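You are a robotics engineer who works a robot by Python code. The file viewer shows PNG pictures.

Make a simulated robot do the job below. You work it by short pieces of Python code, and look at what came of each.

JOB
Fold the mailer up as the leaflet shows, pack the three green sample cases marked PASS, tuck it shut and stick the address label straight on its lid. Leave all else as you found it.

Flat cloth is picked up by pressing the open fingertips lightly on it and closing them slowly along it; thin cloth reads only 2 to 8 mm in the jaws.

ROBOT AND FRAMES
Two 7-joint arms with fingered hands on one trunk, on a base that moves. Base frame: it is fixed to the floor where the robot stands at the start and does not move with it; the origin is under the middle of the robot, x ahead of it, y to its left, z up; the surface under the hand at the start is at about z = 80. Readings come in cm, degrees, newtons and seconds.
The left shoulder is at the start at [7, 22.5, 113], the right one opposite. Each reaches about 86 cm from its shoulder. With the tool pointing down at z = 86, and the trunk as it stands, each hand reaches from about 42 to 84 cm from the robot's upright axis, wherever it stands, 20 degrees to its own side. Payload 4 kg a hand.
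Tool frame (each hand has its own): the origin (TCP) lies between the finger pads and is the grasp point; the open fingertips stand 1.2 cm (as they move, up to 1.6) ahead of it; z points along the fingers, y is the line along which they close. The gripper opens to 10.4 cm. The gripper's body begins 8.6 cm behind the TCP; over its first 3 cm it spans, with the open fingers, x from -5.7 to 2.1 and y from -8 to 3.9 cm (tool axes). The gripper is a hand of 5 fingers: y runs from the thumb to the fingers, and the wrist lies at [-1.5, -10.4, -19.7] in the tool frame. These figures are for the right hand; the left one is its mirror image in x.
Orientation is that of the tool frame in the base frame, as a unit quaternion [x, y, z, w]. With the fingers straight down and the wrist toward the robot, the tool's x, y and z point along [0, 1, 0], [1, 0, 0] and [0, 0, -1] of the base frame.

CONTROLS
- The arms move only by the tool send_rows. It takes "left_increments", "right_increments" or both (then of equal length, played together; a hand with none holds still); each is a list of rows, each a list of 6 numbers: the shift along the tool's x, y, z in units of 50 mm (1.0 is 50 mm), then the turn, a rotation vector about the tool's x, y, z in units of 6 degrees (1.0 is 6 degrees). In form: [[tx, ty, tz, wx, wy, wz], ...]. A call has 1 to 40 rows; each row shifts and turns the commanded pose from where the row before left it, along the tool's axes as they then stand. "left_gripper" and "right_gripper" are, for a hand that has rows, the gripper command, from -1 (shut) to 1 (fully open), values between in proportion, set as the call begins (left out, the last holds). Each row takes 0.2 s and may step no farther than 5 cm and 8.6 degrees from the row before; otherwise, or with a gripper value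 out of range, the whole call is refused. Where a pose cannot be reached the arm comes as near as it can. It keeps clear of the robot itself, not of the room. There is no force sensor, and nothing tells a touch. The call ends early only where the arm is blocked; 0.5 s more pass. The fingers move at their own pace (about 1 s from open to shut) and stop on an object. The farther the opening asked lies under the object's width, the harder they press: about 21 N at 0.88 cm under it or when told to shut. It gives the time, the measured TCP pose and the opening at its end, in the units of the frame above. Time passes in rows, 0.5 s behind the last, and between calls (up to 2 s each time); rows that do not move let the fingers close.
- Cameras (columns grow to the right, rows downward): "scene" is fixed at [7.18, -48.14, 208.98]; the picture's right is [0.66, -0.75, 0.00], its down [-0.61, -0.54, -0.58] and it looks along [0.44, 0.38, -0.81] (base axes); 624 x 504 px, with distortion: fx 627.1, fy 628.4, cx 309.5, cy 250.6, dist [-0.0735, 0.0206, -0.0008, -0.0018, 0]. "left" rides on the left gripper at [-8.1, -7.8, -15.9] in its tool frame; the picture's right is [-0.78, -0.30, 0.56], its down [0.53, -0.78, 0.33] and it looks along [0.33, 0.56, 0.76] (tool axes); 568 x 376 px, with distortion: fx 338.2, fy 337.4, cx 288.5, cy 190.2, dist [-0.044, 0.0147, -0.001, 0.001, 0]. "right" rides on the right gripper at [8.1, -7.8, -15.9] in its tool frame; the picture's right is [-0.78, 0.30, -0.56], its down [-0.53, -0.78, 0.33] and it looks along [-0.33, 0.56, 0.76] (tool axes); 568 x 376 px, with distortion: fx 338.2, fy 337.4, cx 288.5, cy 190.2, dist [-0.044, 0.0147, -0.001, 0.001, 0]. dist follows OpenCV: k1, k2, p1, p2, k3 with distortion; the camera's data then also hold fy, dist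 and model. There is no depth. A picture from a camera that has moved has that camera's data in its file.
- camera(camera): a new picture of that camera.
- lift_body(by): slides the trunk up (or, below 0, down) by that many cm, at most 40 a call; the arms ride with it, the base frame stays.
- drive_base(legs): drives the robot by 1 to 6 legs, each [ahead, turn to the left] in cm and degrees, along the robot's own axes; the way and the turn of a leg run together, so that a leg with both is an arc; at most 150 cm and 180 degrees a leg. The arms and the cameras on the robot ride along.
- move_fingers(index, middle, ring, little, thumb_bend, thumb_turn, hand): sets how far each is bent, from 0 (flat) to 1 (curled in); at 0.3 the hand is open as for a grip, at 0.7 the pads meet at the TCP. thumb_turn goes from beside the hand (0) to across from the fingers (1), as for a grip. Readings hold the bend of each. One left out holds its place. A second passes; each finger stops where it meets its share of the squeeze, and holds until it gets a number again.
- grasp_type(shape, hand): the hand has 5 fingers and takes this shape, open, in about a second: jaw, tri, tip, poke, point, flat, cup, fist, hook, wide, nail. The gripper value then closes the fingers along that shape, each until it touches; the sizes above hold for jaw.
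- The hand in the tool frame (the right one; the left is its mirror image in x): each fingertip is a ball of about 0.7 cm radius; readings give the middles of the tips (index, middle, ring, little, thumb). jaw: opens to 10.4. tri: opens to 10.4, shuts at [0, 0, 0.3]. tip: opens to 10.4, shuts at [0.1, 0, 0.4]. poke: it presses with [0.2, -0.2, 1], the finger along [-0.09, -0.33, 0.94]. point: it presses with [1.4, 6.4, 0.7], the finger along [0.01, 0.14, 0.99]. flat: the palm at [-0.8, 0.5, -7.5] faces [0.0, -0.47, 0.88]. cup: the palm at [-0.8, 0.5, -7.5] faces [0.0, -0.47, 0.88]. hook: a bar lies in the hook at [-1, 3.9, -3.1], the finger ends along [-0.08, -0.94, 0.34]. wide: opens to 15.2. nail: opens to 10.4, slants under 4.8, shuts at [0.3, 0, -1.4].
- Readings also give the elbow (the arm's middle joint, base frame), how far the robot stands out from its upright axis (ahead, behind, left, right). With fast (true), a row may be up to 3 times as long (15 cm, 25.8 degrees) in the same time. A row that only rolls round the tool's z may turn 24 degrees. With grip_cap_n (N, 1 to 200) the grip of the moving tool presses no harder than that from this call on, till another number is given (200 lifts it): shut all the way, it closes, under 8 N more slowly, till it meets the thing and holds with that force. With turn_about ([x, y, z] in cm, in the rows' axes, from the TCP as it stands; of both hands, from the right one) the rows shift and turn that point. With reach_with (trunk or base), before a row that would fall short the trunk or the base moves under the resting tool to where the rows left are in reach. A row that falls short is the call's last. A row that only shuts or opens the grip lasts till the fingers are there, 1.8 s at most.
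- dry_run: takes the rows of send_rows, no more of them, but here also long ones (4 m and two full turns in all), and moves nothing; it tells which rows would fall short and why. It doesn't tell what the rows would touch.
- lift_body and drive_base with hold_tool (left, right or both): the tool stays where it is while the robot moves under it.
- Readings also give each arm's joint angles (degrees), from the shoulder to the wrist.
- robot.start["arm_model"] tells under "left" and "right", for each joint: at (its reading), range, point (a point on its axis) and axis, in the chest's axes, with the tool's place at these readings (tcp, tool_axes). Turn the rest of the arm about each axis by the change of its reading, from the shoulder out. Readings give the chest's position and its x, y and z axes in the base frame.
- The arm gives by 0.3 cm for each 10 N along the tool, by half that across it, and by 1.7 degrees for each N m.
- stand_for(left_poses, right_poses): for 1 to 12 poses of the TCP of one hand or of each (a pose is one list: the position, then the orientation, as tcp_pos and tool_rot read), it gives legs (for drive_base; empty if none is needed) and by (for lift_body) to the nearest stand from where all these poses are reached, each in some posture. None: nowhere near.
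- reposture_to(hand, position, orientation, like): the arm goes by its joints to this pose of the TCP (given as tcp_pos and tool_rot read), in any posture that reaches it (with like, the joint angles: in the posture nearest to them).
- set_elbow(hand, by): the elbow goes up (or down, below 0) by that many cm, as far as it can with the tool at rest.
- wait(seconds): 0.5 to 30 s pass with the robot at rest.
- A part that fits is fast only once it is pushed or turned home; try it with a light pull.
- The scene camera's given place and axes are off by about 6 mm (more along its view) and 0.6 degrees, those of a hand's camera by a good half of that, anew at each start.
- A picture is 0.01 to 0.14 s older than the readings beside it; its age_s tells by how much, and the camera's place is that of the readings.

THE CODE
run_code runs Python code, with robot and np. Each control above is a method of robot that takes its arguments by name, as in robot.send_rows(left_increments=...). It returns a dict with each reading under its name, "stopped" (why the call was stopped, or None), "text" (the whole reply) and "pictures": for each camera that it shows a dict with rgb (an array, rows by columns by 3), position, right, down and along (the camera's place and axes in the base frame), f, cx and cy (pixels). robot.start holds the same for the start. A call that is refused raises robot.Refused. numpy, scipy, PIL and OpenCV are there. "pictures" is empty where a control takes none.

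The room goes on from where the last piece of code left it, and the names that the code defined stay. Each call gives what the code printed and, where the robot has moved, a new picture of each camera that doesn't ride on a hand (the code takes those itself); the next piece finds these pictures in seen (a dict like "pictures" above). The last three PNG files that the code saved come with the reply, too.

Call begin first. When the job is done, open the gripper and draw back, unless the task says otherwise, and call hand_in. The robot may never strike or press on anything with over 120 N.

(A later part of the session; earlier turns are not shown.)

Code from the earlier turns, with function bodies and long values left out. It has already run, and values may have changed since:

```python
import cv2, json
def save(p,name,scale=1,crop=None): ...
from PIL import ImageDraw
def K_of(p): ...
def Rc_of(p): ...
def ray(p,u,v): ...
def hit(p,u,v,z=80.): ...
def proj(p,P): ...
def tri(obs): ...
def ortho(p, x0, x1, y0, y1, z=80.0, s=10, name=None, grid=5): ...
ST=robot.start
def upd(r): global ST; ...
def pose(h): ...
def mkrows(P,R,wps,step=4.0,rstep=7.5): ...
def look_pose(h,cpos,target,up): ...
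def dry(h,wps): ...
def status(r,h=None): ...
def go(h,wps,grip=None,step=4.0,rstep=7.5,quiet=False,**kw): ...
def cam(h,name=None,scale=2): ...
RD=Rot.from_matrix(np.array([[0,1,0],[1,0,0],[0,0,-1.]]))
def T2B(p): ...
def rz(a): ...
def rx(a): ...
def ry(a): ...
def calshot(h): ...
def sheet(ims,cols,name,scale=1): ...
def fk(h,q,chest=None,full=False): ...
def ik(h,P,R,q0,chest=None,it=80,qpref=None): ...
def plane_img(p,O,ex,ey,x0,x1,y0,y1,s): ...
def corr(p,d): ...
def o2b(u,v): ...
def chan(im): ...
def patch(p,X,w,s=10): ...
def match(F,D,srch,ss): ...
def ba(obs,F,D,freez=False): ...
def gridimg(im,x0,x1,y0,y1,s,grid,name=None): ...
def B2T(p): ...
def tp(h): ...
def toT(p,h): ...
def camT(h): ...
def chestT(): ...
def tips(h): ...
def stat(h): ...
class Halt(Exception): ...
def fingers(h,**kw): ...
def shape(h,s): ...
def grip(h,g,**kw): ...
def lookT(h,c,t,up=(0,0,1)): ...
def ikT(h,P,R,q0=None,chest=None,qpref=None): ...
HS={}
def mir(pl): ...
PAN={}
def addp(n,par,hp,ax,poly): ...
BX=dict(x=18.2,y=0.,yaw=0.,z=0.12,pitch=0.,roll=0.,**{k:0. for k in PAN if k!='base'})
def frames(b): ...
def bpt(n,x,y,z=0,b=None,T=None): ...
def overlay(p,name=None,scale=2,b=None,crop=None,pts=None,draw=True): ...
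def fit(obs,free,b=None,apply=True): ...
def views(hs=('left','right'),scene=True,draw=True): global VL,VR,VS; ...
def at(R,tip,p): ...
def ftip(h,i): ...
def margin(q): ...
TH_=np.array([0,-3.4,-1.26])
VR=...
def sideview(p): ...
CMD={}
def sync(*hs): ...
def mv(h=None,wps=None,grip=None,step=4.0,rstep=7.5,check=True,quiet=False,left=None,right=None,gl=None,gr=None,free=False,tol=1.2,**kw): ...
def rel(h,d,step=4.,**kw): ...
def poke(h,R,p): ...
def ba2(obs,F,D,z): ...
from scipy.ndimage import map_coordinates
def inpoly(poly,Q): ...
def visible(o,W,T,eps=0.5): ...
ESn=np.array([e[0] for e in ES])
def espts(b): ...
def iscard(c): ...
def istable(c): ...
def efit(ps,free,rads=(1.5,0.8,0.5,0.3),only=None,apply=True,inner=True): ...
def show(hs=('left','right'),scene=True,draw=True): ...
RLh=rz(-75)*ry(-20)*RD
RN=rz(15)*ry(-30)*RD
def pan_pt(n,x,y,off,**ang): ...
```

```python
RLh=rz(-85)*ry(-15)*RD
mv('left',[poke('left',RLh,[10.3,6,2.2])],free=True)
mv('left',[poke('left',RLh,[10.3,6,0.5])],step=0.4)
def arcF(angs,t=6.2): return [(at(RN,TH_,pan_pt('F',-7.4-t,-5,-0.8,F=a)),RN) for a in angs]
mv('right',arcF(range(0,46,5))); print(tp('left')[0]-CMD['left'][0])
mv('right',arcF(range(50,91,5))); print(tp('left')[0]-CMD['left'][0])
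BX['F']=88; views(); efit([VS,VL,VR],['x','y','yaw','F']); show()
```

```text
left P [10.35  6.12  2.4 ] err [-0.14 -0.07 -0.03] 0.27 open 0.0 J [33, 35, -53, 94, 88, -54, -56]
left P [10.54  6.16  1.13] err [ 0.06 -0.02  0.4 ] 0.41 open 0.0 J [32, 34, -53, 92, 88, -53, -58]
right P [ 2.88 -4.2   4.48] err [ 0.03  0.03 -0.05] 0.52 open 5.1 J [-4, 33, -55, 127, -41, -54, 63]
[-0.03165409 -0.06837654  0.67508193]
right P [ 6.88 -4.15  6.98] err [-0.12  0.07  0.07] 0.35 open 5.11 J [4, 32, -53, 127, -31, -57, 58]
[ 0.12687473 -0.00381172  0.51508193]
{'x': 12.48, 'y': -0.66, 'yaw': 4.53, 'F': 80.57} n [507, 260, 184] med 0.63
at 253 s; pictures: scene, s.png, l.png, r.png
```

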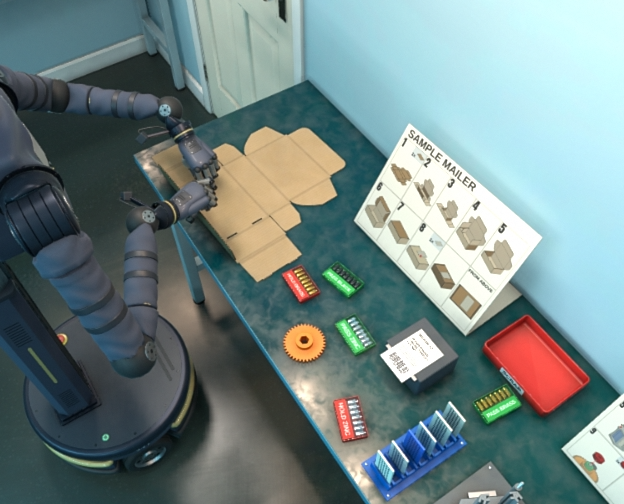

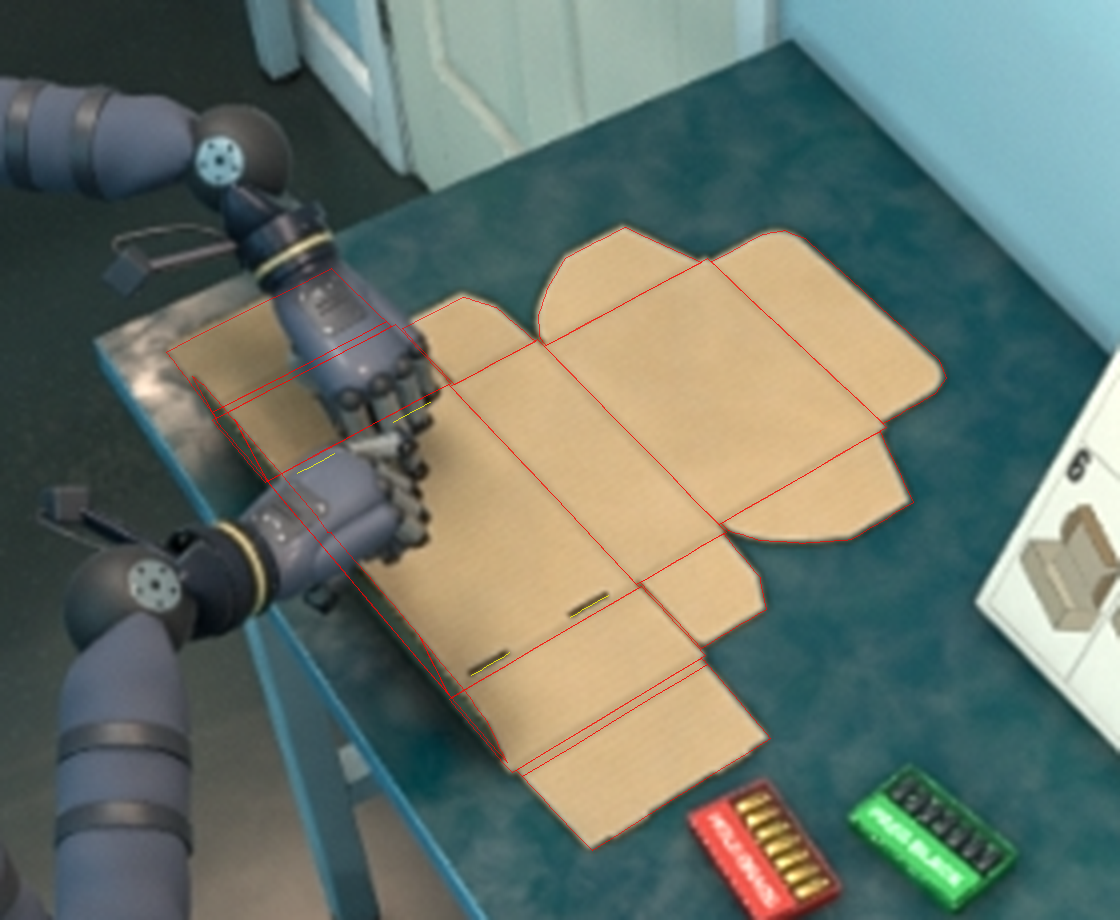

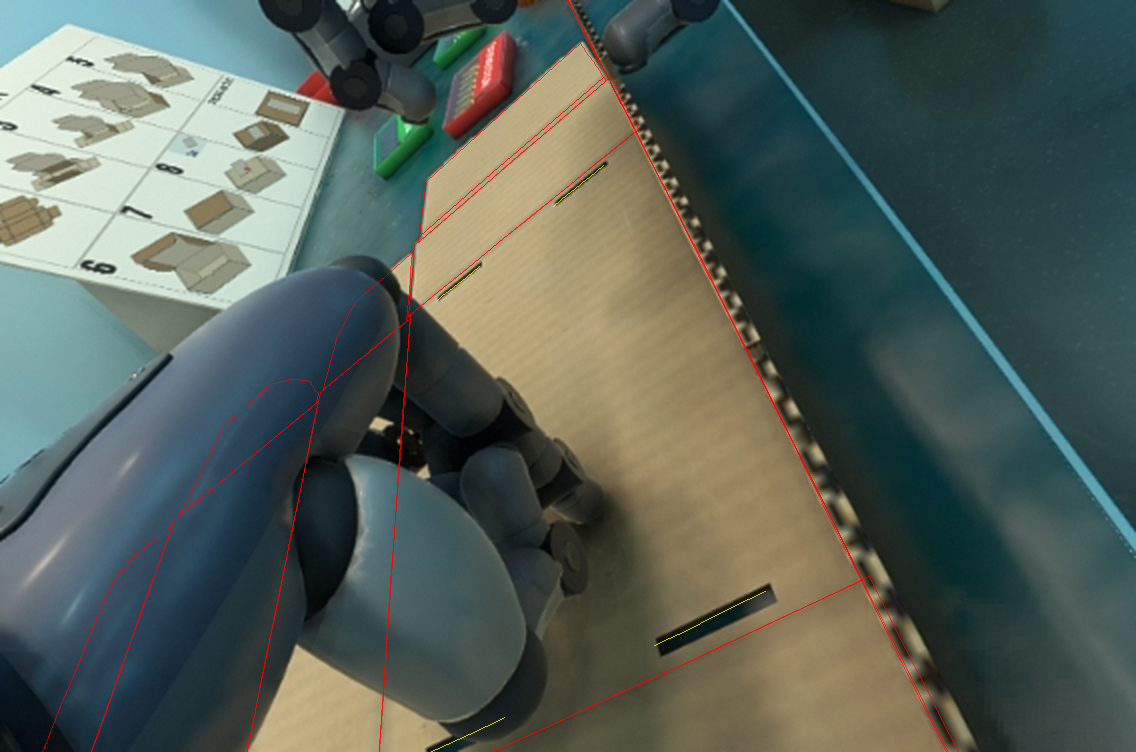

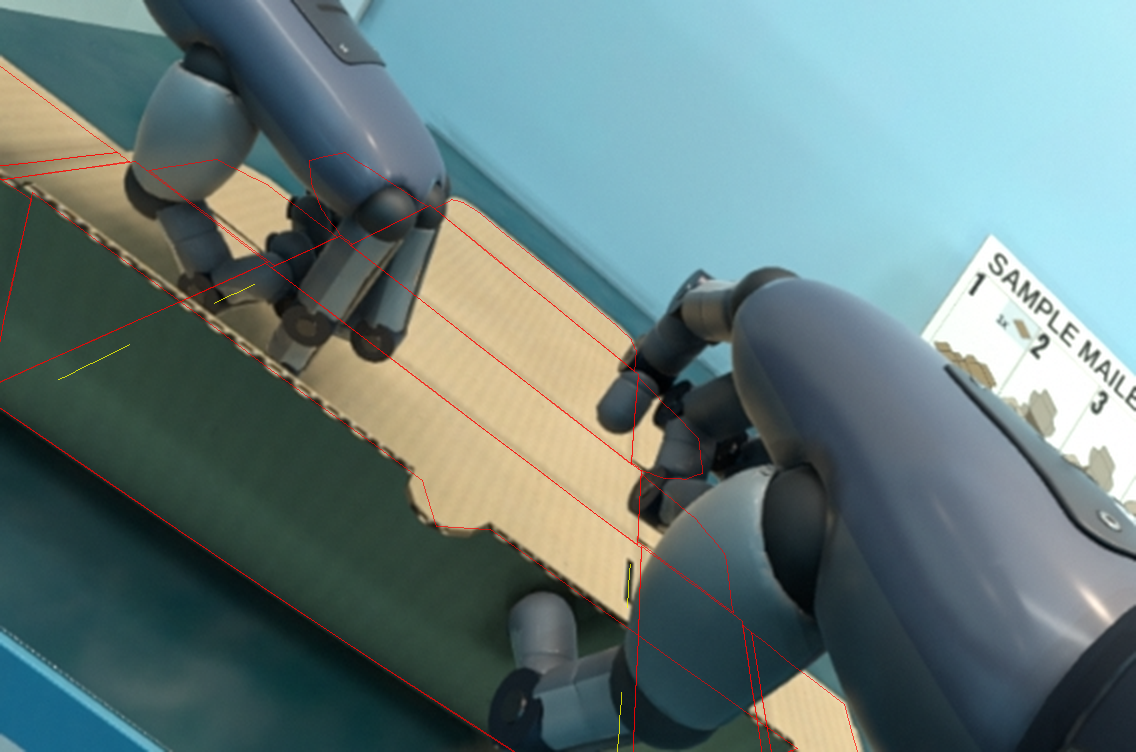

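```python
mv('right',arcF(range(80,29,-10)))
BX['F']=50; upd(robot.wait(seconds=1)); views()
def scanfit(ps,name,rng,only):
    best=[]
    for a in rng:
        b=dict(BX); b[name]=a; W,Dd,T=espts(b); sc=0
        for p in ps:
            im=cv2.GaussianBlur(p['rgb'].astype(np.float32),(0,0),0.8); H,Wd=im.shape[:2]
            k=np.isin(ESn,only); uv=proj(p,W[k]); tg=proj(p,W[k]+0.1*Dd[k])-uv; nn=np.c_[-tg[:,1],tg[:,0]]/(np.linalg.norm(tg,axis=1)[:,None]+1e-9)
            ok=visible(p['position'],W[k],T)&(uv[:,0]>4)&(uv[:,0]<Wd-4)&(uv[:,1]>4)&(uv[:,1]<H-4)
            if not ok.any(): continue
            f=lambda xy: np.stack([map_coordinates(im[...,c],[xy[:,1],xy[:,0]],order=1,mode='nearest') for c in range(3)],1)
            A,B_=f(uv[ok]+2*nn[ok]),f(uv[ok]-2*nn[ok]); sc+=(np.minimum(np.linalg.norm(A-B_,axis=1),60)*(iscard(A)|iscard(B_))).sum()
        best.append(sc)
    BX[name]=float(list(rng)[int(np.argmax(best))]); return BX[name]
print(scanfit([VS,VL,VR],'F',range(25,90,2),['F','eFL','eFR']))
efit([VS,VL,VR],['x','y','yaw','F'],rads=(0.6,0.4,0.3)); show(('right',))
```

```text
right P [ 3.06 -5.71  3.24] err [-0.14  0.04  0.12] 0.29 open 5.15 J [-6, 34, -53, 126, -41, -51, 65]
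49.0
{'x': 12.4, 'y': -0.72, 'yaw': 4.48, 'F': 49.32} n [563, 212, 134] med 0.64
at 256 s; pictures: scene, l.png, s.png, r.png
```

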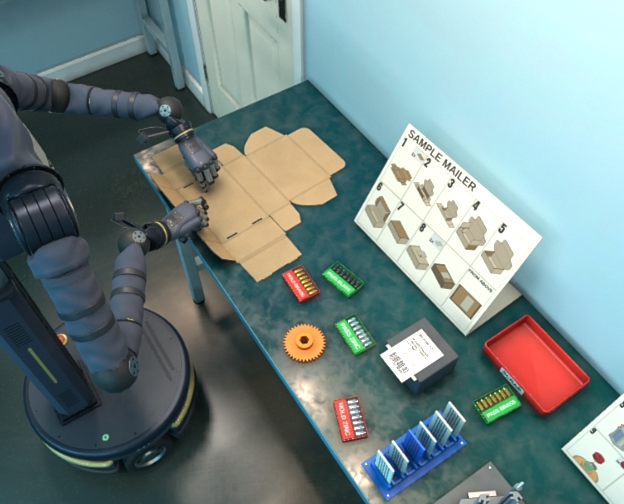

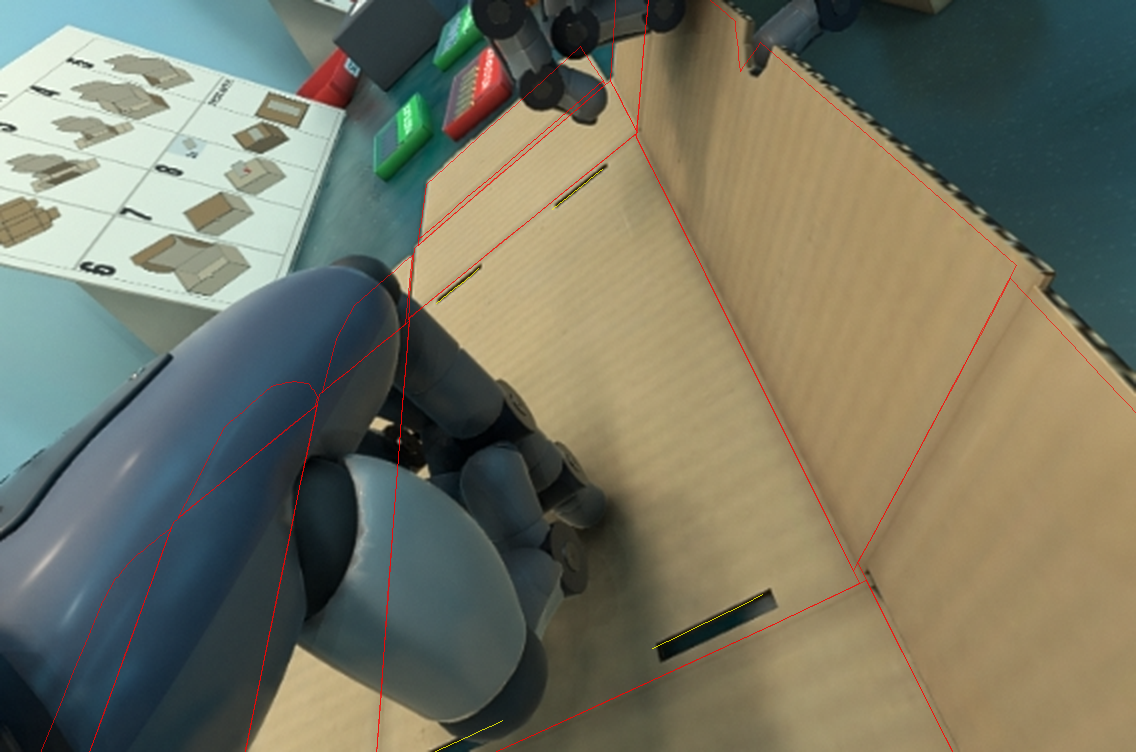

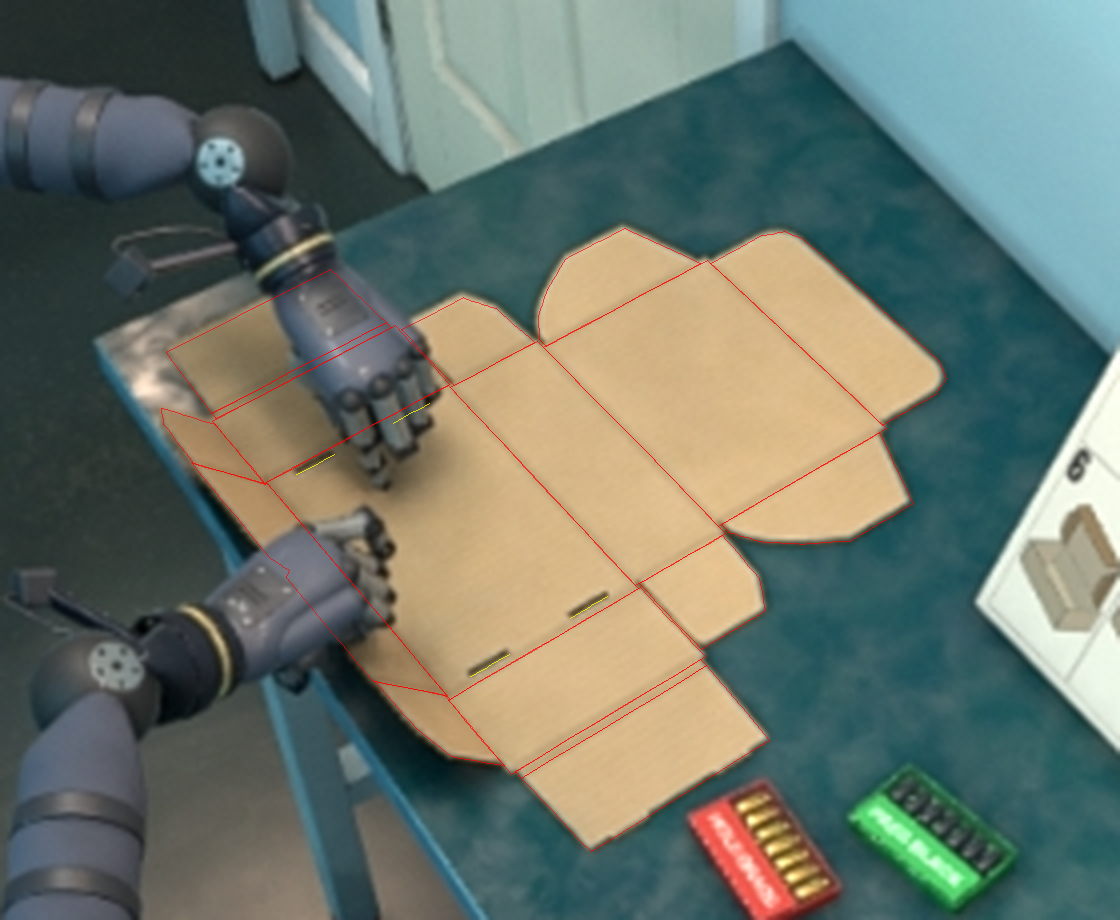

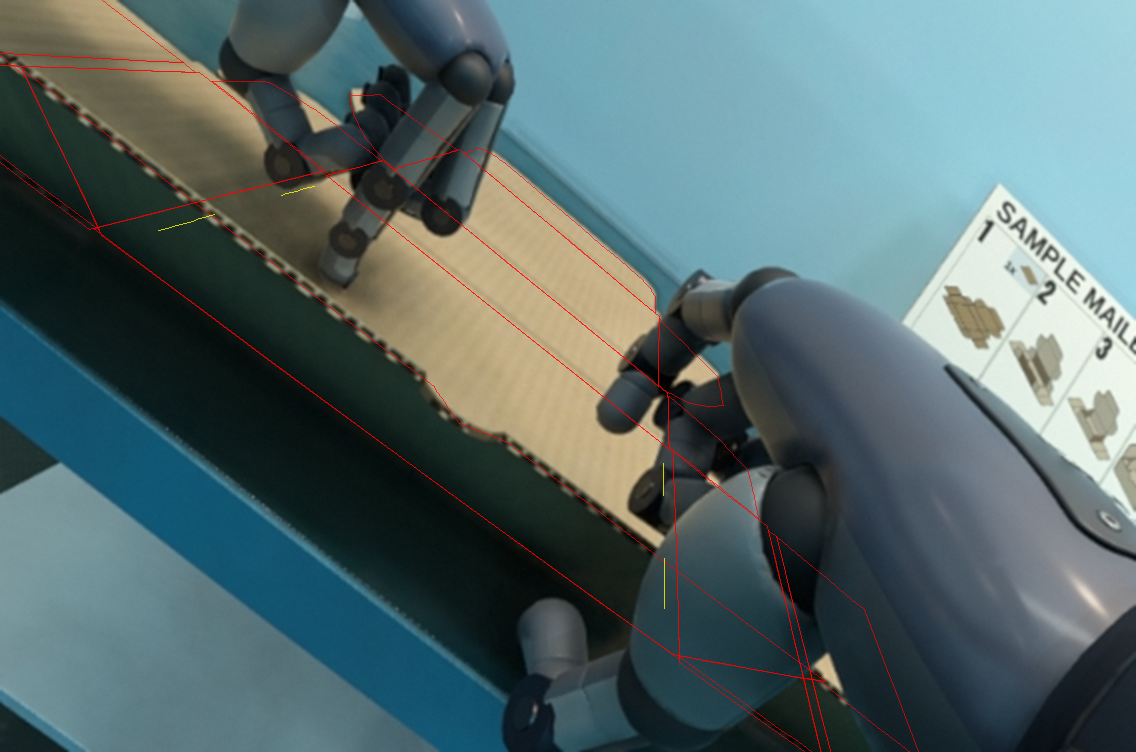

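```python
MCP=np.array([[0.9,2.9,-8.2],[-1.0,3.2,-8.0],[-2.8,2.7,-8.3],[-4.5,1.6,-8.9]])
FL=np.array([[4.9,2.8,1.6],[5.1,2.9,1.75],[4.9,2.8,1.75],[4.2,2.4,1.5]])
CMC=np.array([0.9,-2.9,-10.1])
def chain(base,tip,L,ratio,bend):
    d=np.linalg.norm(tip-base); a=np.radians(np.linspace(0,115,116)); an=np.stack([0*a,a,a*(1+ratio)],1)
    u=(L*np.cos(an)).cumsum(1); v=(L*np.sin(an)).cumsum(1); k=np.abs(np.hypot(u[:,2],v[:,2])-d).argmin()
    e1=(tip-base)/d; e2=bend(e1); e2=e2-e1*(e2@e1); e2/=np.linalg.norm(e2); ph=np.arctan2(v[k,2],u[k,2])
    return [base]+[base+e1*(u[k,j]*np.cos(ph)+v[k,j]*np.sin(ph))+e2*(-u[k,j]*np.sin(ph)+v[k,j]*np.cos(ph)) for j in (0,1)]+[tip]
def hand_spheres(ft,h='right'):
    # ft: fingertips as for the RIGHT hand
    S=[]
    def cap(A,B_,r1,r2,n):
        k=max(2,int(np.linalg.norm(B_-A)/(0.7*min(r1,r2)))+1)
        for s in np.linspace(0,1,k): S.append((*(A+(B_-A)*s),r1+(r2-r1)*s,n))
    ft=np.array(ft,float)
    for i,n in enumerate(('idx','mid','rng','lit')):
        c=chain(MCP[i],ft[i],FL[i],0.8,lambda e:np.cross([1,0,0],e))
        cap(c[0],c[1],0.9,0.85,n); cap(c[1],c[2],0.8,0.72,n); cap(c[2],c[3],0.7,0.7,n+'T')
        cap(MCP[i]+[0,-0.6,-0.4],np.array([-1.5+(MCP[i,0]+1.8)*0.5,-5,-11.6]),1.15,1.5,'palm')
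    d=np.linalg.norm(ft[4]-CMC)
    if abs(ft[4,0])<0.8 and -1.9<ft[4,2]<-0.9 and -4<ft[4,1]<-1:
        s=(ft[4,1]+3.4)/1.3; c=[CMC,np.array([0.5,-4.75+0.35*s,-5.45]),np.array([0.2,-5.6+1.05*s,-2.3+0.2*s]),ft[4]]
    else: c=chain(CMC,ft[4],np.array([5,3.4,2.25]),1.3,lambda e:np.array([-0.3*max(0,ft[4,0]-2),1,0.]))
    cap(c[0],c[1],1.45,1.2,'thb'); cap(c[1],c[2],0.9,0.85,'thb'); cap(c[2],c[3],0.8,0.72,'thbT')
    S.append((-1.5,-6.6,-14.7,3.6,'flange')); S.append((-1.5,-10.4,-19.7,4.7,'wrist'))
    cap(np.array([1,-7.5,-16.]),np.array([8.4,-8.6,-17.]),0.9,0.9,'cam'); S.append((8.6,-8.6,-17,2.5,'cam'))
    A=np.array([s[:4] for s in S]); 
    if h=='left': A[:,0]*=-1
    return A,np.array([s[4] for s in S])
SH={k[0]+('' if k[1] is None else str(k[1])):v[2] for k,v in HS.items()}; print(list(SH))
def cur_ft(h):
    f=np.array(ST[h+'_fingertips'],float)
    if h=='left': f[:,0]*=-1
    return f
_hc={}
def hand_w(h,P,R,ft=None,elbow=None):
    ft=cur_ft(h) if ft is None else np.array(SH[ft] if isinstance(ft,str) else ft,float); key=(h,ft.round(2).tobytes())
    if key not in _hc: _hc[key]=hand_spheres(ft,h)
    A,N=_hc[key]; W=np.c_[R.apply(A[:,:3])+P,A[:,3]]
    if elbow is not None:
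        w=W[N=='wrist'][0,:3]; E=np.c_[np.linspace(w,elbow,10)[1:],np.linspace(4.3,5.5,9)]; W=np.r_[W,E]; N=np.r_[N,['arm']*9]
    return W,N
def pdist(Q,poly):
    d=np.full(len(Q),1e9); n=len(poly)
    for i in range(n):
        A,B_=poly[i],poly[(i+1)%n]; s=np.clip((Q-A)@(B_-A)/((B_-A)@(B_-A)),0,1); d=np.minimum(d,np.linalg.norm(Q-A-s[:,None]*(B_-A),axis=1))
    return np.where(inpoly(poly,Q),np.abs(Q[:,2]),d)
OBST={'table':([0,-150,-3.2],[62,29.9,0]),'wall':([59,-200,-80],[80,200,100]),'leaflet':([38,-70,0],[60,-24.5,28]),'redcase':([12.5,-39,0],[20,-28.8,2.2]),'black':([22,-45,0],[30,-33,2.2]),'disp':([19,-72,0],[34,-56,8])}
def clear(h,P,R,ft=None,b=None,elbow=None,thr=1.0,other=None):
    W,N=hand_w(h,np.array(P,float),R,ft,elbow); T=frames(b or BX); out={}
    def add(n,d):
        for part in set(N[d<thr]): out[part+'/'+n]=round(float(d[N==part].min()),2)
    for n,(par,hp,ax,poly) in PAN.items():
        Rm,t=T[n]; add(n,pdist((W[:,:3]-t)@Rm,poly)-W[:,3]-0.1)
    for n,(lo,hi) in OBST.items():
        add(n,np.linalg.norm(np.maximum(0,np.maximum(np.array(lo)-W[:,:3],W[:,:3]-np.array(hi))),axis=1)-W[:,3])
    if other is not None:
        add('OTHER',(np.linalg.norm(W[:,None,:3]-other[None,:,:3],axis=2)-other[None,:,3]).min(1)-W[:,3]-1.0)
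    return dict(sorted(((str(k),v) for k,v in out.items()),key=lambda x:x[1]))
def now_w(h): return hand_w(h,*tp(h),elbow=B2T(ST[h+'_elbow']))[0]
def draw_hand(I,p,W,scale,off=(0,0)):
    d=ImageDraw.Draw(I,'RGBA'); uv=proj(p,W[:,:3]); dist=(W[:,:3]-p['position'])@p['along']
    for (u,v),r_,z in zip(uv,W[:,3],dist):
        if u>-5e3 and z>5:
            rr=r_*p['f']/z*scale; u=(u-off[0]+.5)*scale; v=(v-off[1]+.5)*scale; d.ellipse([u-rr,v-rr,u+rr,v+rr],outline=(0,255,0,110))
    return I
I=overlay(VR,draw=False); draw_hand(I,VR,now_w('left'),2); draw_hand(I,VR,now_w('right')[:-20],2); I.save('r.png')
I=overlay(VS,scale=3,crop=(60,60,380,400),draw=False); draw_hand(I,VS,now_w('left'),3,(60,60)); draw_hand(I,VS,now_w('right'),3,(60,60)); I.save('s.png')
print(clear('left',*tp('left')),clear('right',*tp('right')))
```

```text
['jaw1', 'jaw-1', 'nail0.0', 'nail-1', 'poke', 'point', 'flat', 'wide1', 'hook']
{'idxT/base': -0.0, 'idxT/table': 0.2} {'rng/F': 0.07, 'rngT/F': 0.09, 'midT/F': 0.26, 'mid/F': 0.29, 'lit/F': 0.67, 'litT/F': 0.69}
at 256 s; pictures: r.png, s.png
```

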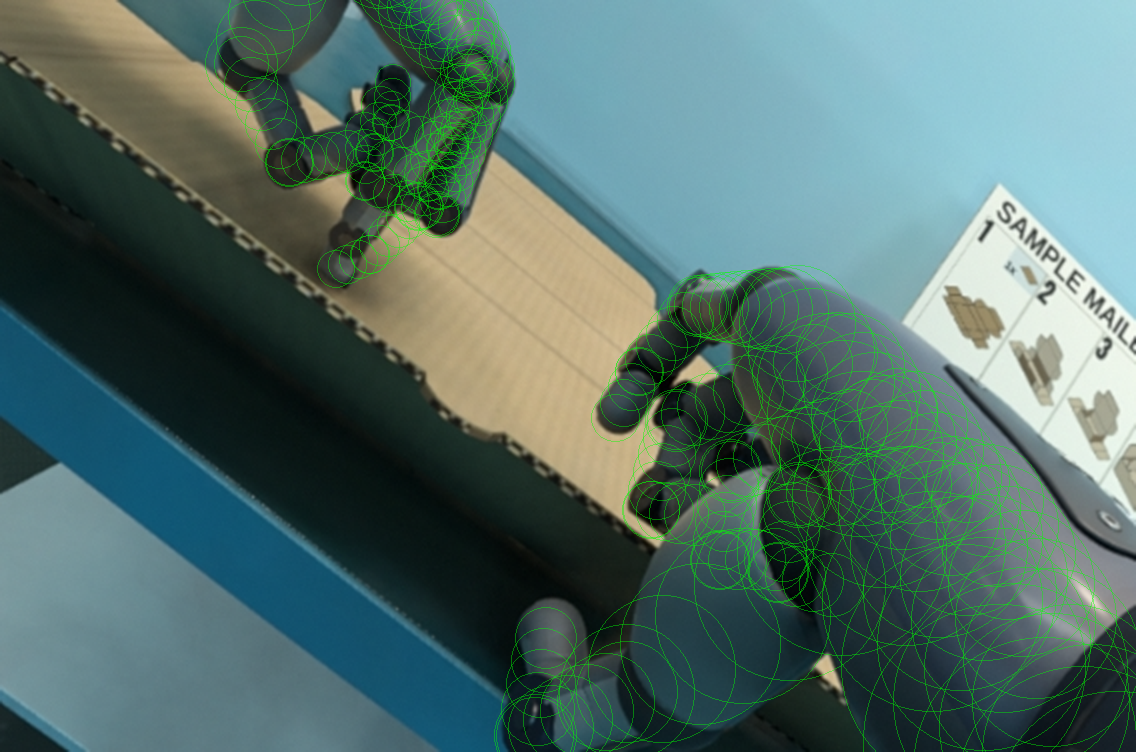

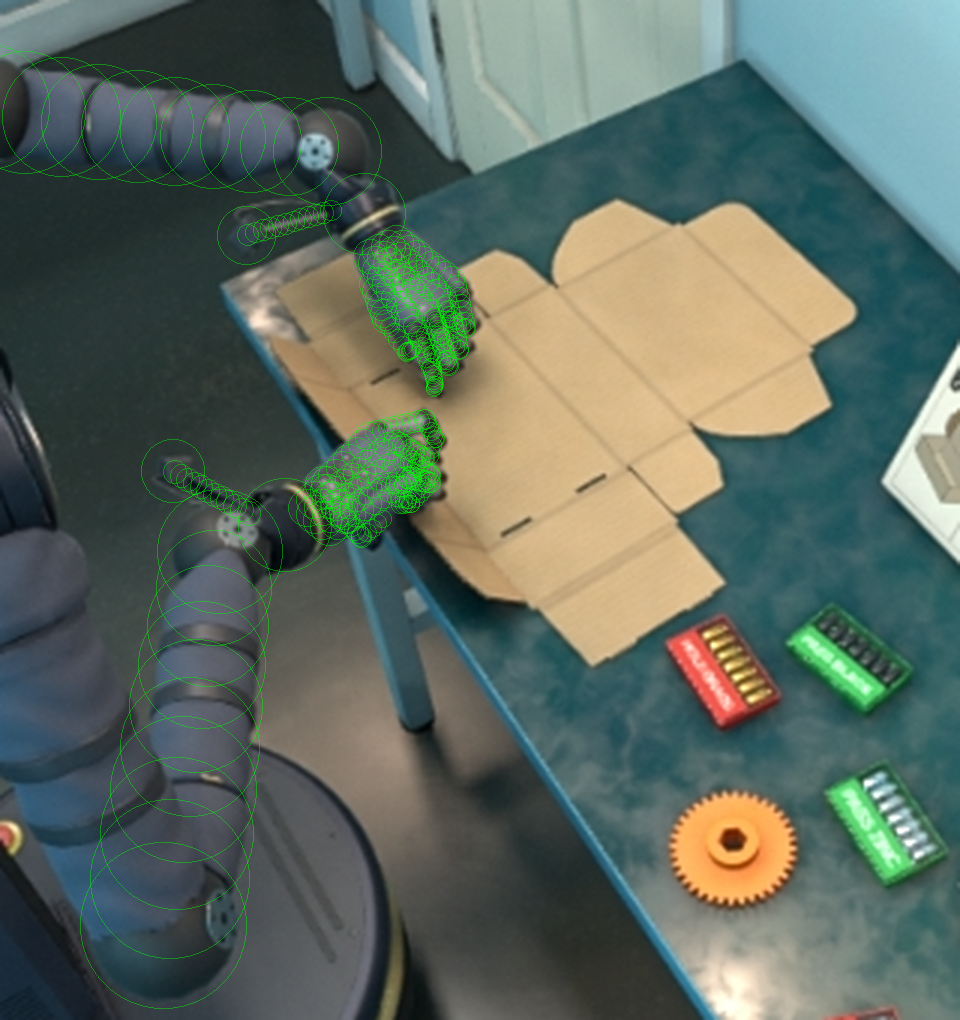

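```python
FL*=0.97; _hc.clear()
def bb(**k): b=dict(BX); b.update(k); return b
def BP(x,y,z): return bpt('base',x,y,z-BX['z'])
def BR(): return rz(BX['yaw'])
RLh=BR()*rz(-90)*ry(-20)*RD; hold=poke('left',RLh,BP(1.5,5,0.45)); WL=hand_w('left',*hold)[0]
RN=BR()*rz(0)*ry(-32)*RD
print(clear('left',*hold,b=bb(F=125)),ikT('left',*hold))
for a in (50,70,90,110,125):
    P=at(RN,TH_,pan_pt('F',-13.6,-3.5,-0.8,F=a)); print(a,clear('right',P,RN,b=bb(F=a),other=WL,thr=1.5),ikT('right',P,RN)[0].round())
```

```text
{'idxT/base': -0.46, 'idxT/table': -0.26} (array([ 29.90995502,  25.70821789, -42.88029967,  81.15474967,
        89.13010189, -59.21213622, -68.23317885]), np.float64(1.6440674974069444e-14), np.float64(1.3445539113812469e-14))
50 {'thbT/F': -0.03} [ -8.  24. -51. 125. -49. -60.  63.]
70 {'thbT/F': -0.03} [ -6.  23. -50. 125. -45. -61.  59.]
90 {'thbT/F': -0.04} [ -2.  22. -48. 124. -42. -61.  57.]
110 {'thbT/F': -0.04} [  1.  21. -48. 121. -39. -60.  57.]
125 {'thbT/F': -0.04} [  3.  20. -48. 118. -38. -59.  58.]
at 256 s; pictures: none, as the robot has not moved
```

```python
def arcF(angs,t=6.2,y=-3.5): return [(at(RN,TH_,pan_pt('F',-7.4-t,y,-0.8,F=a)),RN) for a in angs]
mv('right',arcF([42]),free=True)
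rel('left',[0,0,2])
mv('left',[(hold[0]+[0,0,1.8],hold[1])],free=True); mv('left',[hold],step=0.4)
mv('right',arcF(range(50,121,5))); print(tp('left')[0]-CMD['left'][0])
views(); BX['F']=115; efit([VS,VL,VR],['x','y','yaw'],only=['oR','iR','lid','tuck','fL','fR','eBR','eBL'],rads=(2,1,0.5))
print(scanfit([VS,VL,VR],'F',range(95,130,2),['F','eFL','eFR']))
efit([VS,VL,VR],['x','y','yaw','F'],rads=(0.6,0.4,0.3)); show()
```

```text
right P [ 3.66 -4.93  4.5 ] err [-0.04 -0.02  0.11] 0.41 open 5.15 J [-7, 26, -53, 124, -50, -61, 66]
left P [10.35  6.27  2.72] err [-0.14  0.09 -0.01] 0.22 open 0.0 J [33, 36, -52, 94, 87, -54, -55]
left P [13.71  4.64  2.48] err [0.03 0.06 0.01] 0.31 open 0.0 J [34, 30, -50, 84, 94, -55, -66]
left P [13.74  4.66  1.24] err [0.05 0.08 0.57] 0.75 open 0.0 J [34, 29, -50, 82, 95, -55, -69]
right P [11.1  -4.38  6.86] err [-0.13 -0.06  0.26] 0.54 open 5.08 J [4, 22, -49, 120, -38, -61, 59]
[ 0.15805085 -0.07263242  0.48048501]
{'x': 12.88, 'y': -0.59, 'yaw': 6.06} n [321, 81, 139] med 0.86
117.0
{'x': 12.73, 'y': -0.57, 'yaw': 6.18, 'F': 118.29} n [535, 165, 204] med 0.6
at 264 s; pictures: scene, s.png, l.png, r.png
```

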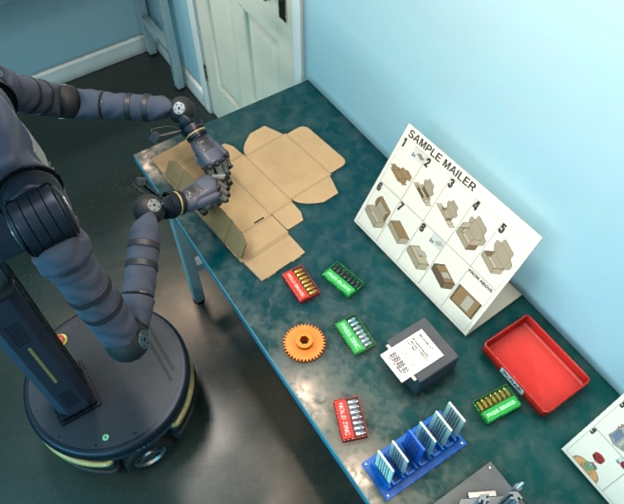

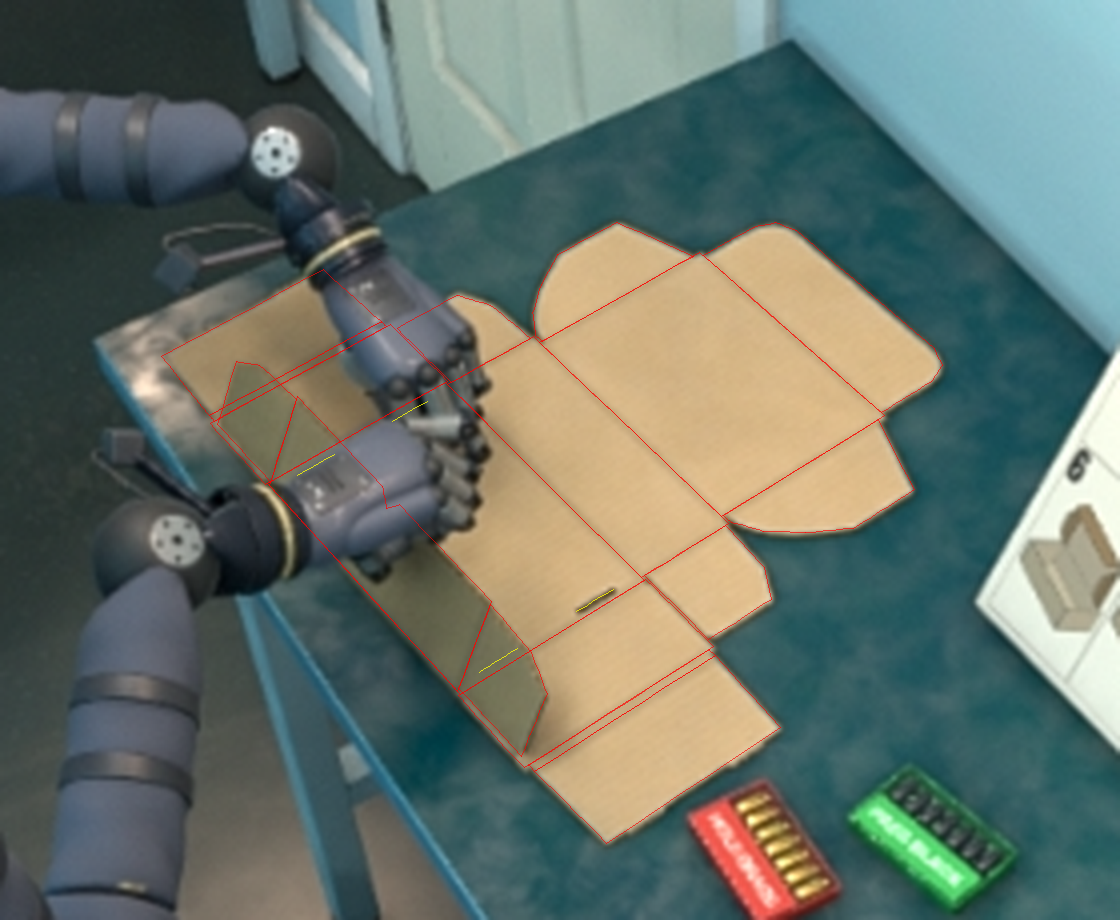

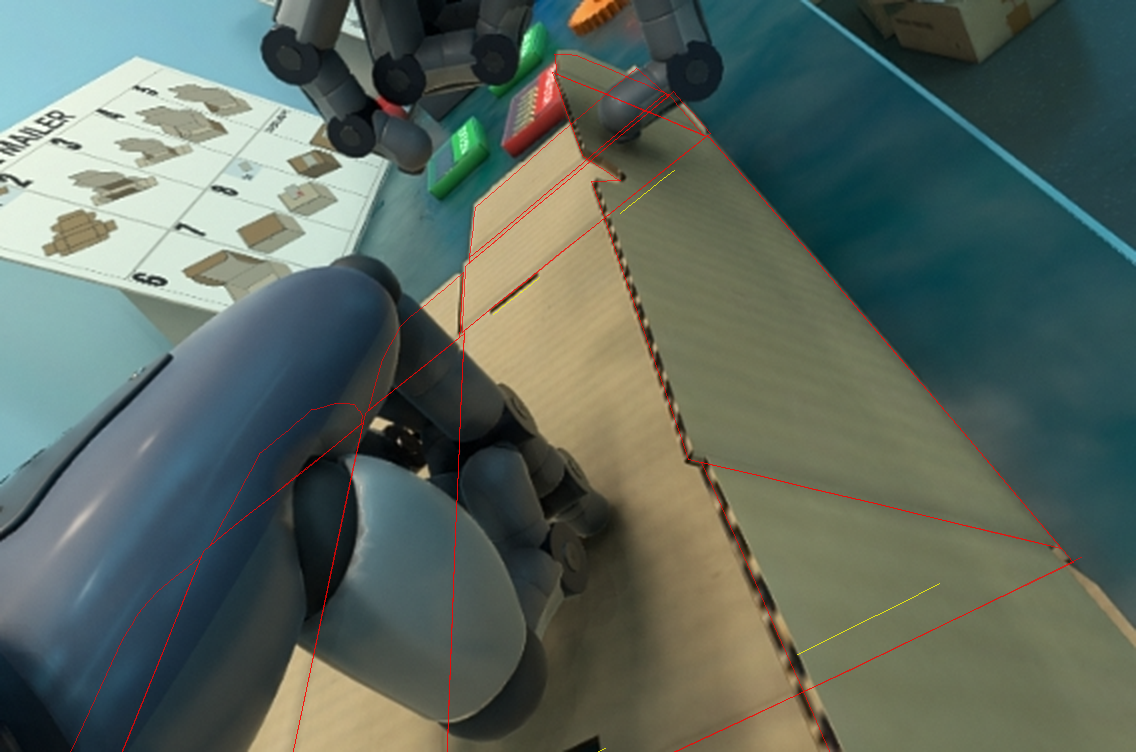

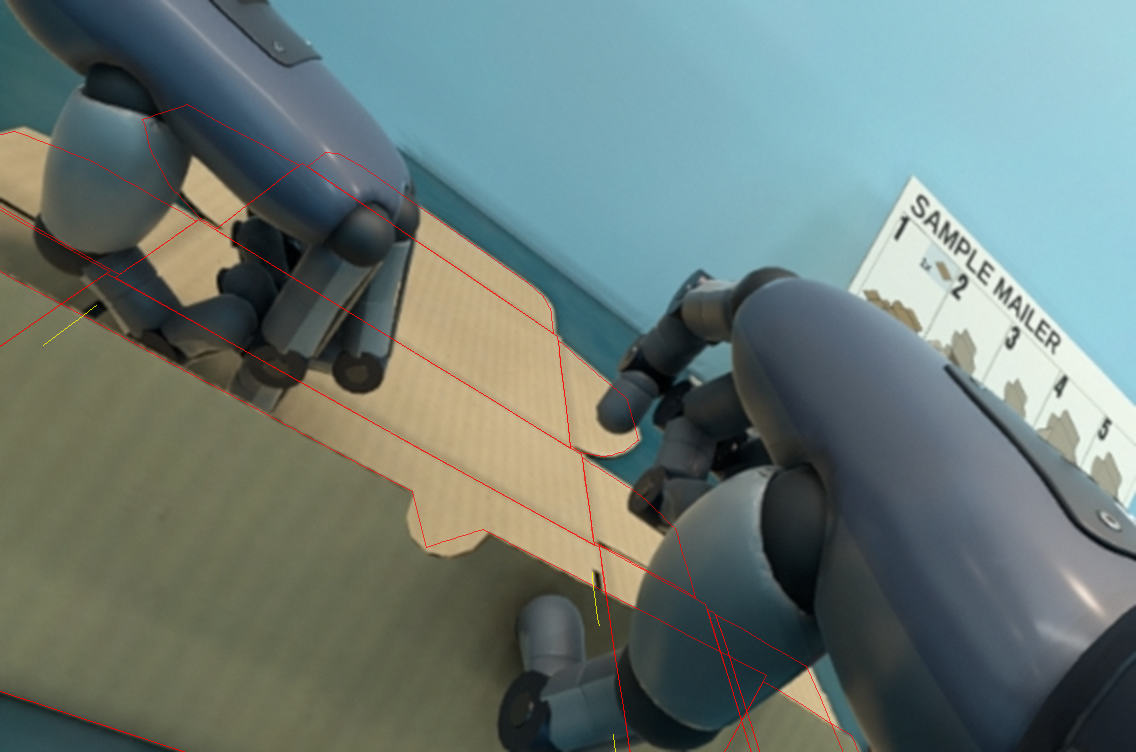

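```python
mv('right',arcF(range(110,69,-10))); rel('right',[-3,0,2],free=True)
for w in (0.5,15):
    upd(robot.wait(seconds=w)); views()
    scanfit([VS,VL,VR],'F',range(55,100,2),['F','eFL','eFR'])
    efit([VS,VL,VR],['x','y','yaw','F'],rads=(0.6,0.4,0.3))
show(('left',),scene=False)
```

```text
right P [ 6.27 -4.88  6.51] err [-0.17  0.    0.12] 0.46 open 5.23 J [-3, 25, -51, 125, -45, -62, 62]
right P [ 3.1  -4.9   8.48] err [-0.34 -0.02  0.09] 0.39 open 5.23 J [-7, 25, -53, 131, -48, -66, 60]
{'x': 12.74, 'y': -0.35, 'yaw': 5.81, 'F': 76.49} n [514, 219, 229] med 0.5
{'x': 12.73, 'y': -0.36, 'yaw': 5.84, 'F': 76.45} n [518, 217, 229] med 0.5
at 282 s; pictures: scene, s.png, r.png, l.png
```

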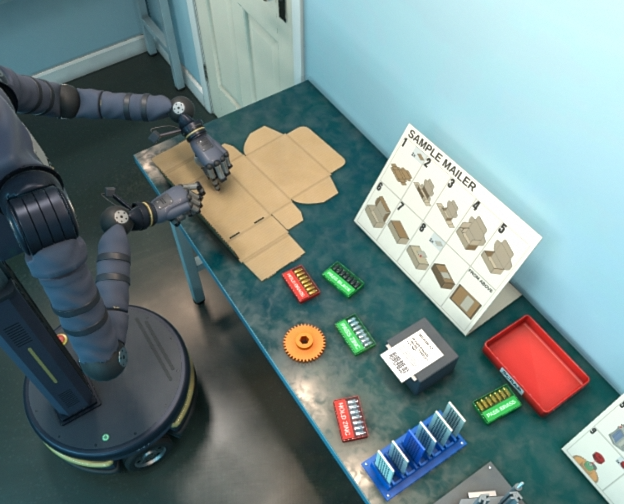

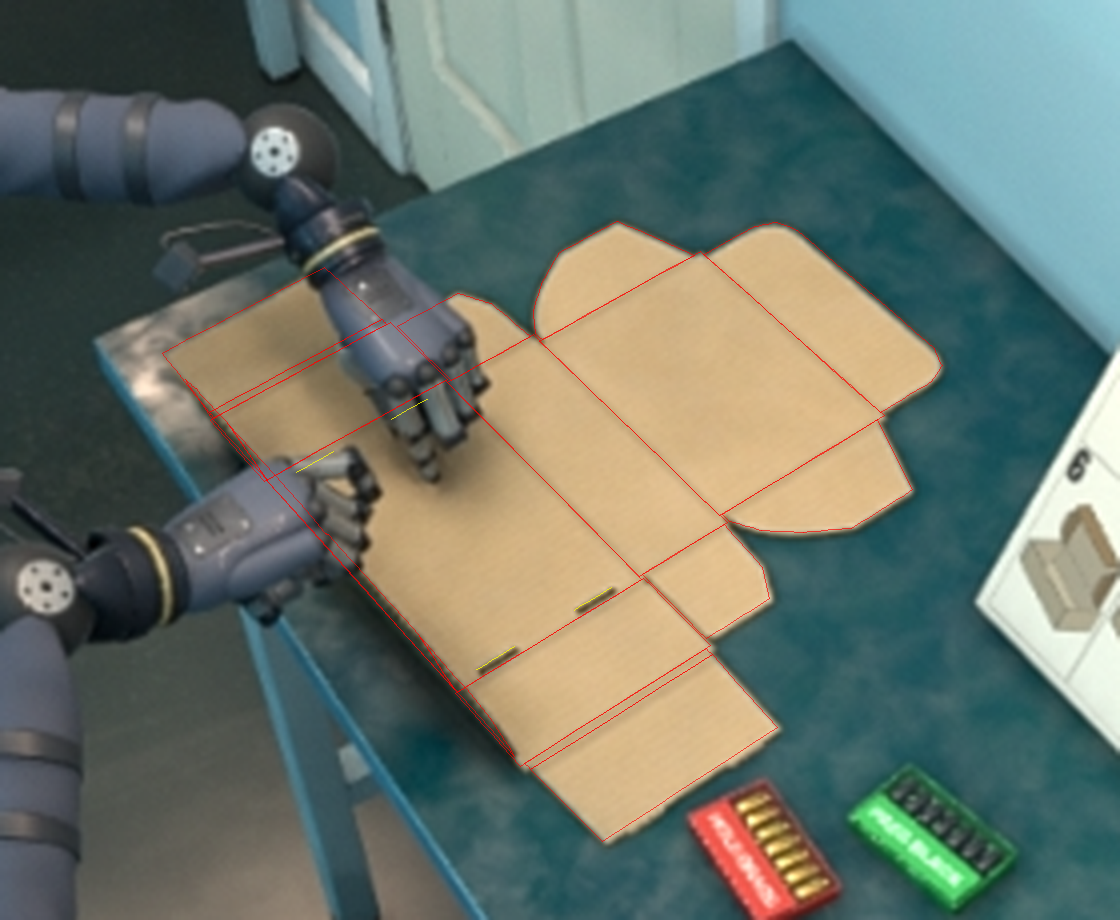

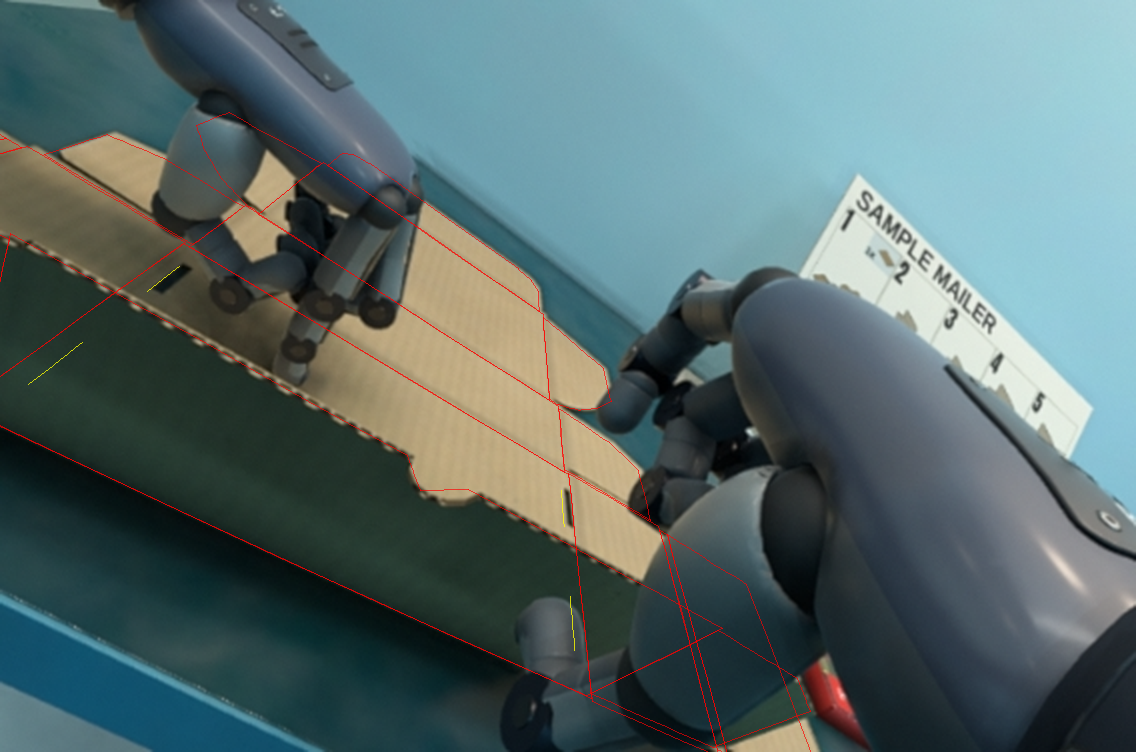

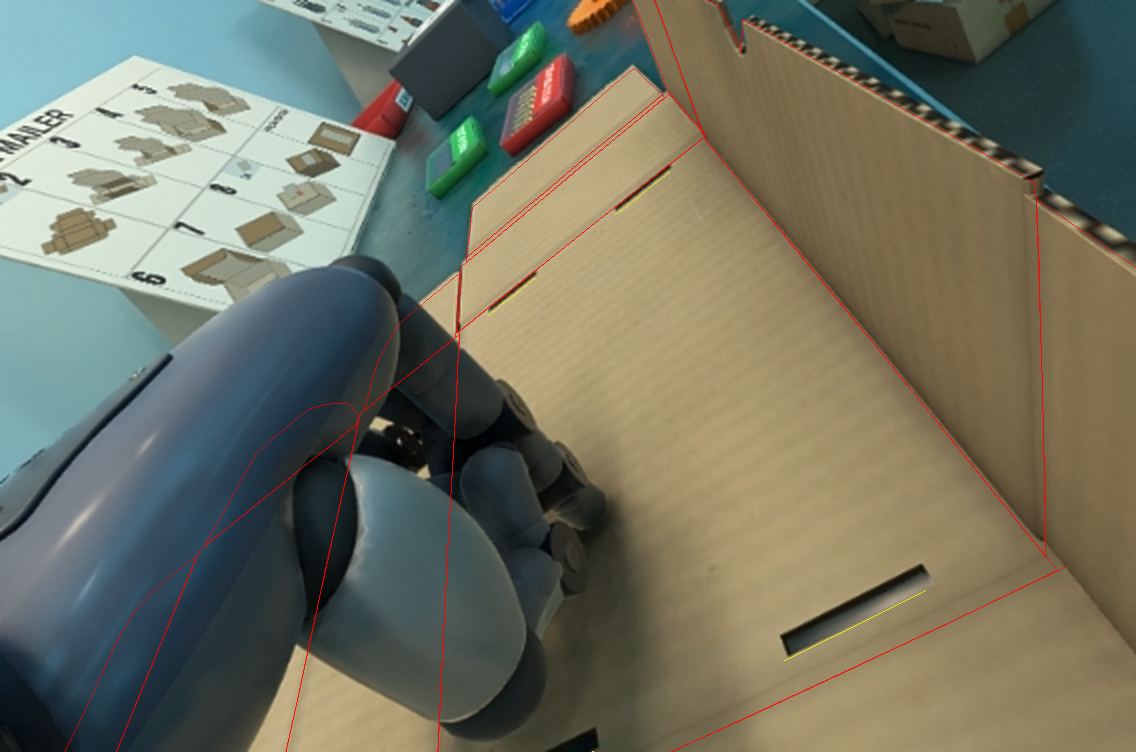

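```python
mv('right',arcF([70]),free=True,quiet=True)
mv('right',arcF(range(75,121,5)))
upd(robot.wait(seconds=20)); views(); BX['F']=118
efit([VS,VL,VR],['x','y','yaw','F'],rads=(0.8,0.6,0.4,0.3))
mv('right',arcF(range(110,69,-10))); upd(robot.wait(seconds=0.5))
views(); scanfit([VS,VL,VR],'F',range(65,100,2),['F','eFL','eFR'])
efit([VS,VL,VR],['x','y','yaw','F'],rads=(0.6,0.4,0.3))
import os
def only(*keep):
    for f in os.listdir('.'):
        if f.endswith('.png') and f not in keep: os.remove(f)
only()
```

```text
right P [11.56 -4.12  6.63] err [-0.1  -0.05  0.03] 0.3 open 5.23 J [4, 21, -49, 118, -38, -61, 58]
{'x': 12.59, 'y': -0.74, 'yaw': 6.39, 'F': 123.77} n [536, 169, 200] med 0.68
right P [ 6.39 -5.35  6.14] err [ 0.08 -0.26 -0.25] 0.18 open 5.15 J [-4, 25, -51, 125, -44, -61, 62]
{'x': 12.93, 'y': -0.49, 'yaw': 5.84, 'F': 95.88} n [511, 197, 203] med 0.65
at 308 s; pictures: scene
```

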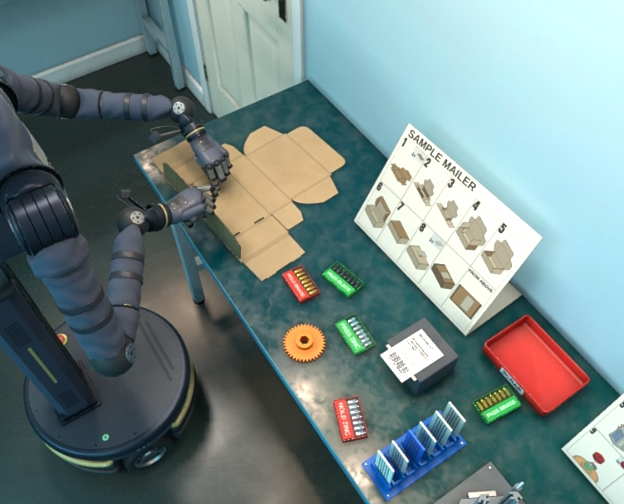

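```python
rel('right',[-2,0,3],free=True)
for w in (1,10):
    upd(robot.wait(seconds=w)); views(); scanfit([VS,VL,VR],'F',range(65,110,2),['F','eFL','eFR'])
    efit([VS,VL,VR],['x','y','yaw','F'],rads=(0.6,0.4,0.3))
show(('left',),scene=False); only('l.png')
```

```text
right P [ 4.37 -5.14  9.27] err [ 0.06 -0.05 -0.12] 0.23 open 5.15 J [-4, 25, -52, 132, -44, -67, 58]
{'x': 13.15, 'y': -0.44, 'yaw': 5.8, 'F': 94.22} n [468, 228, 236] med 0.54
{'x': 13.19, 'y': -0.44, 'yaw': 5.83, 'F': 93.87} n [459, 235, 231] med 0.53
at 319 s; pictures: scene, l.png
```

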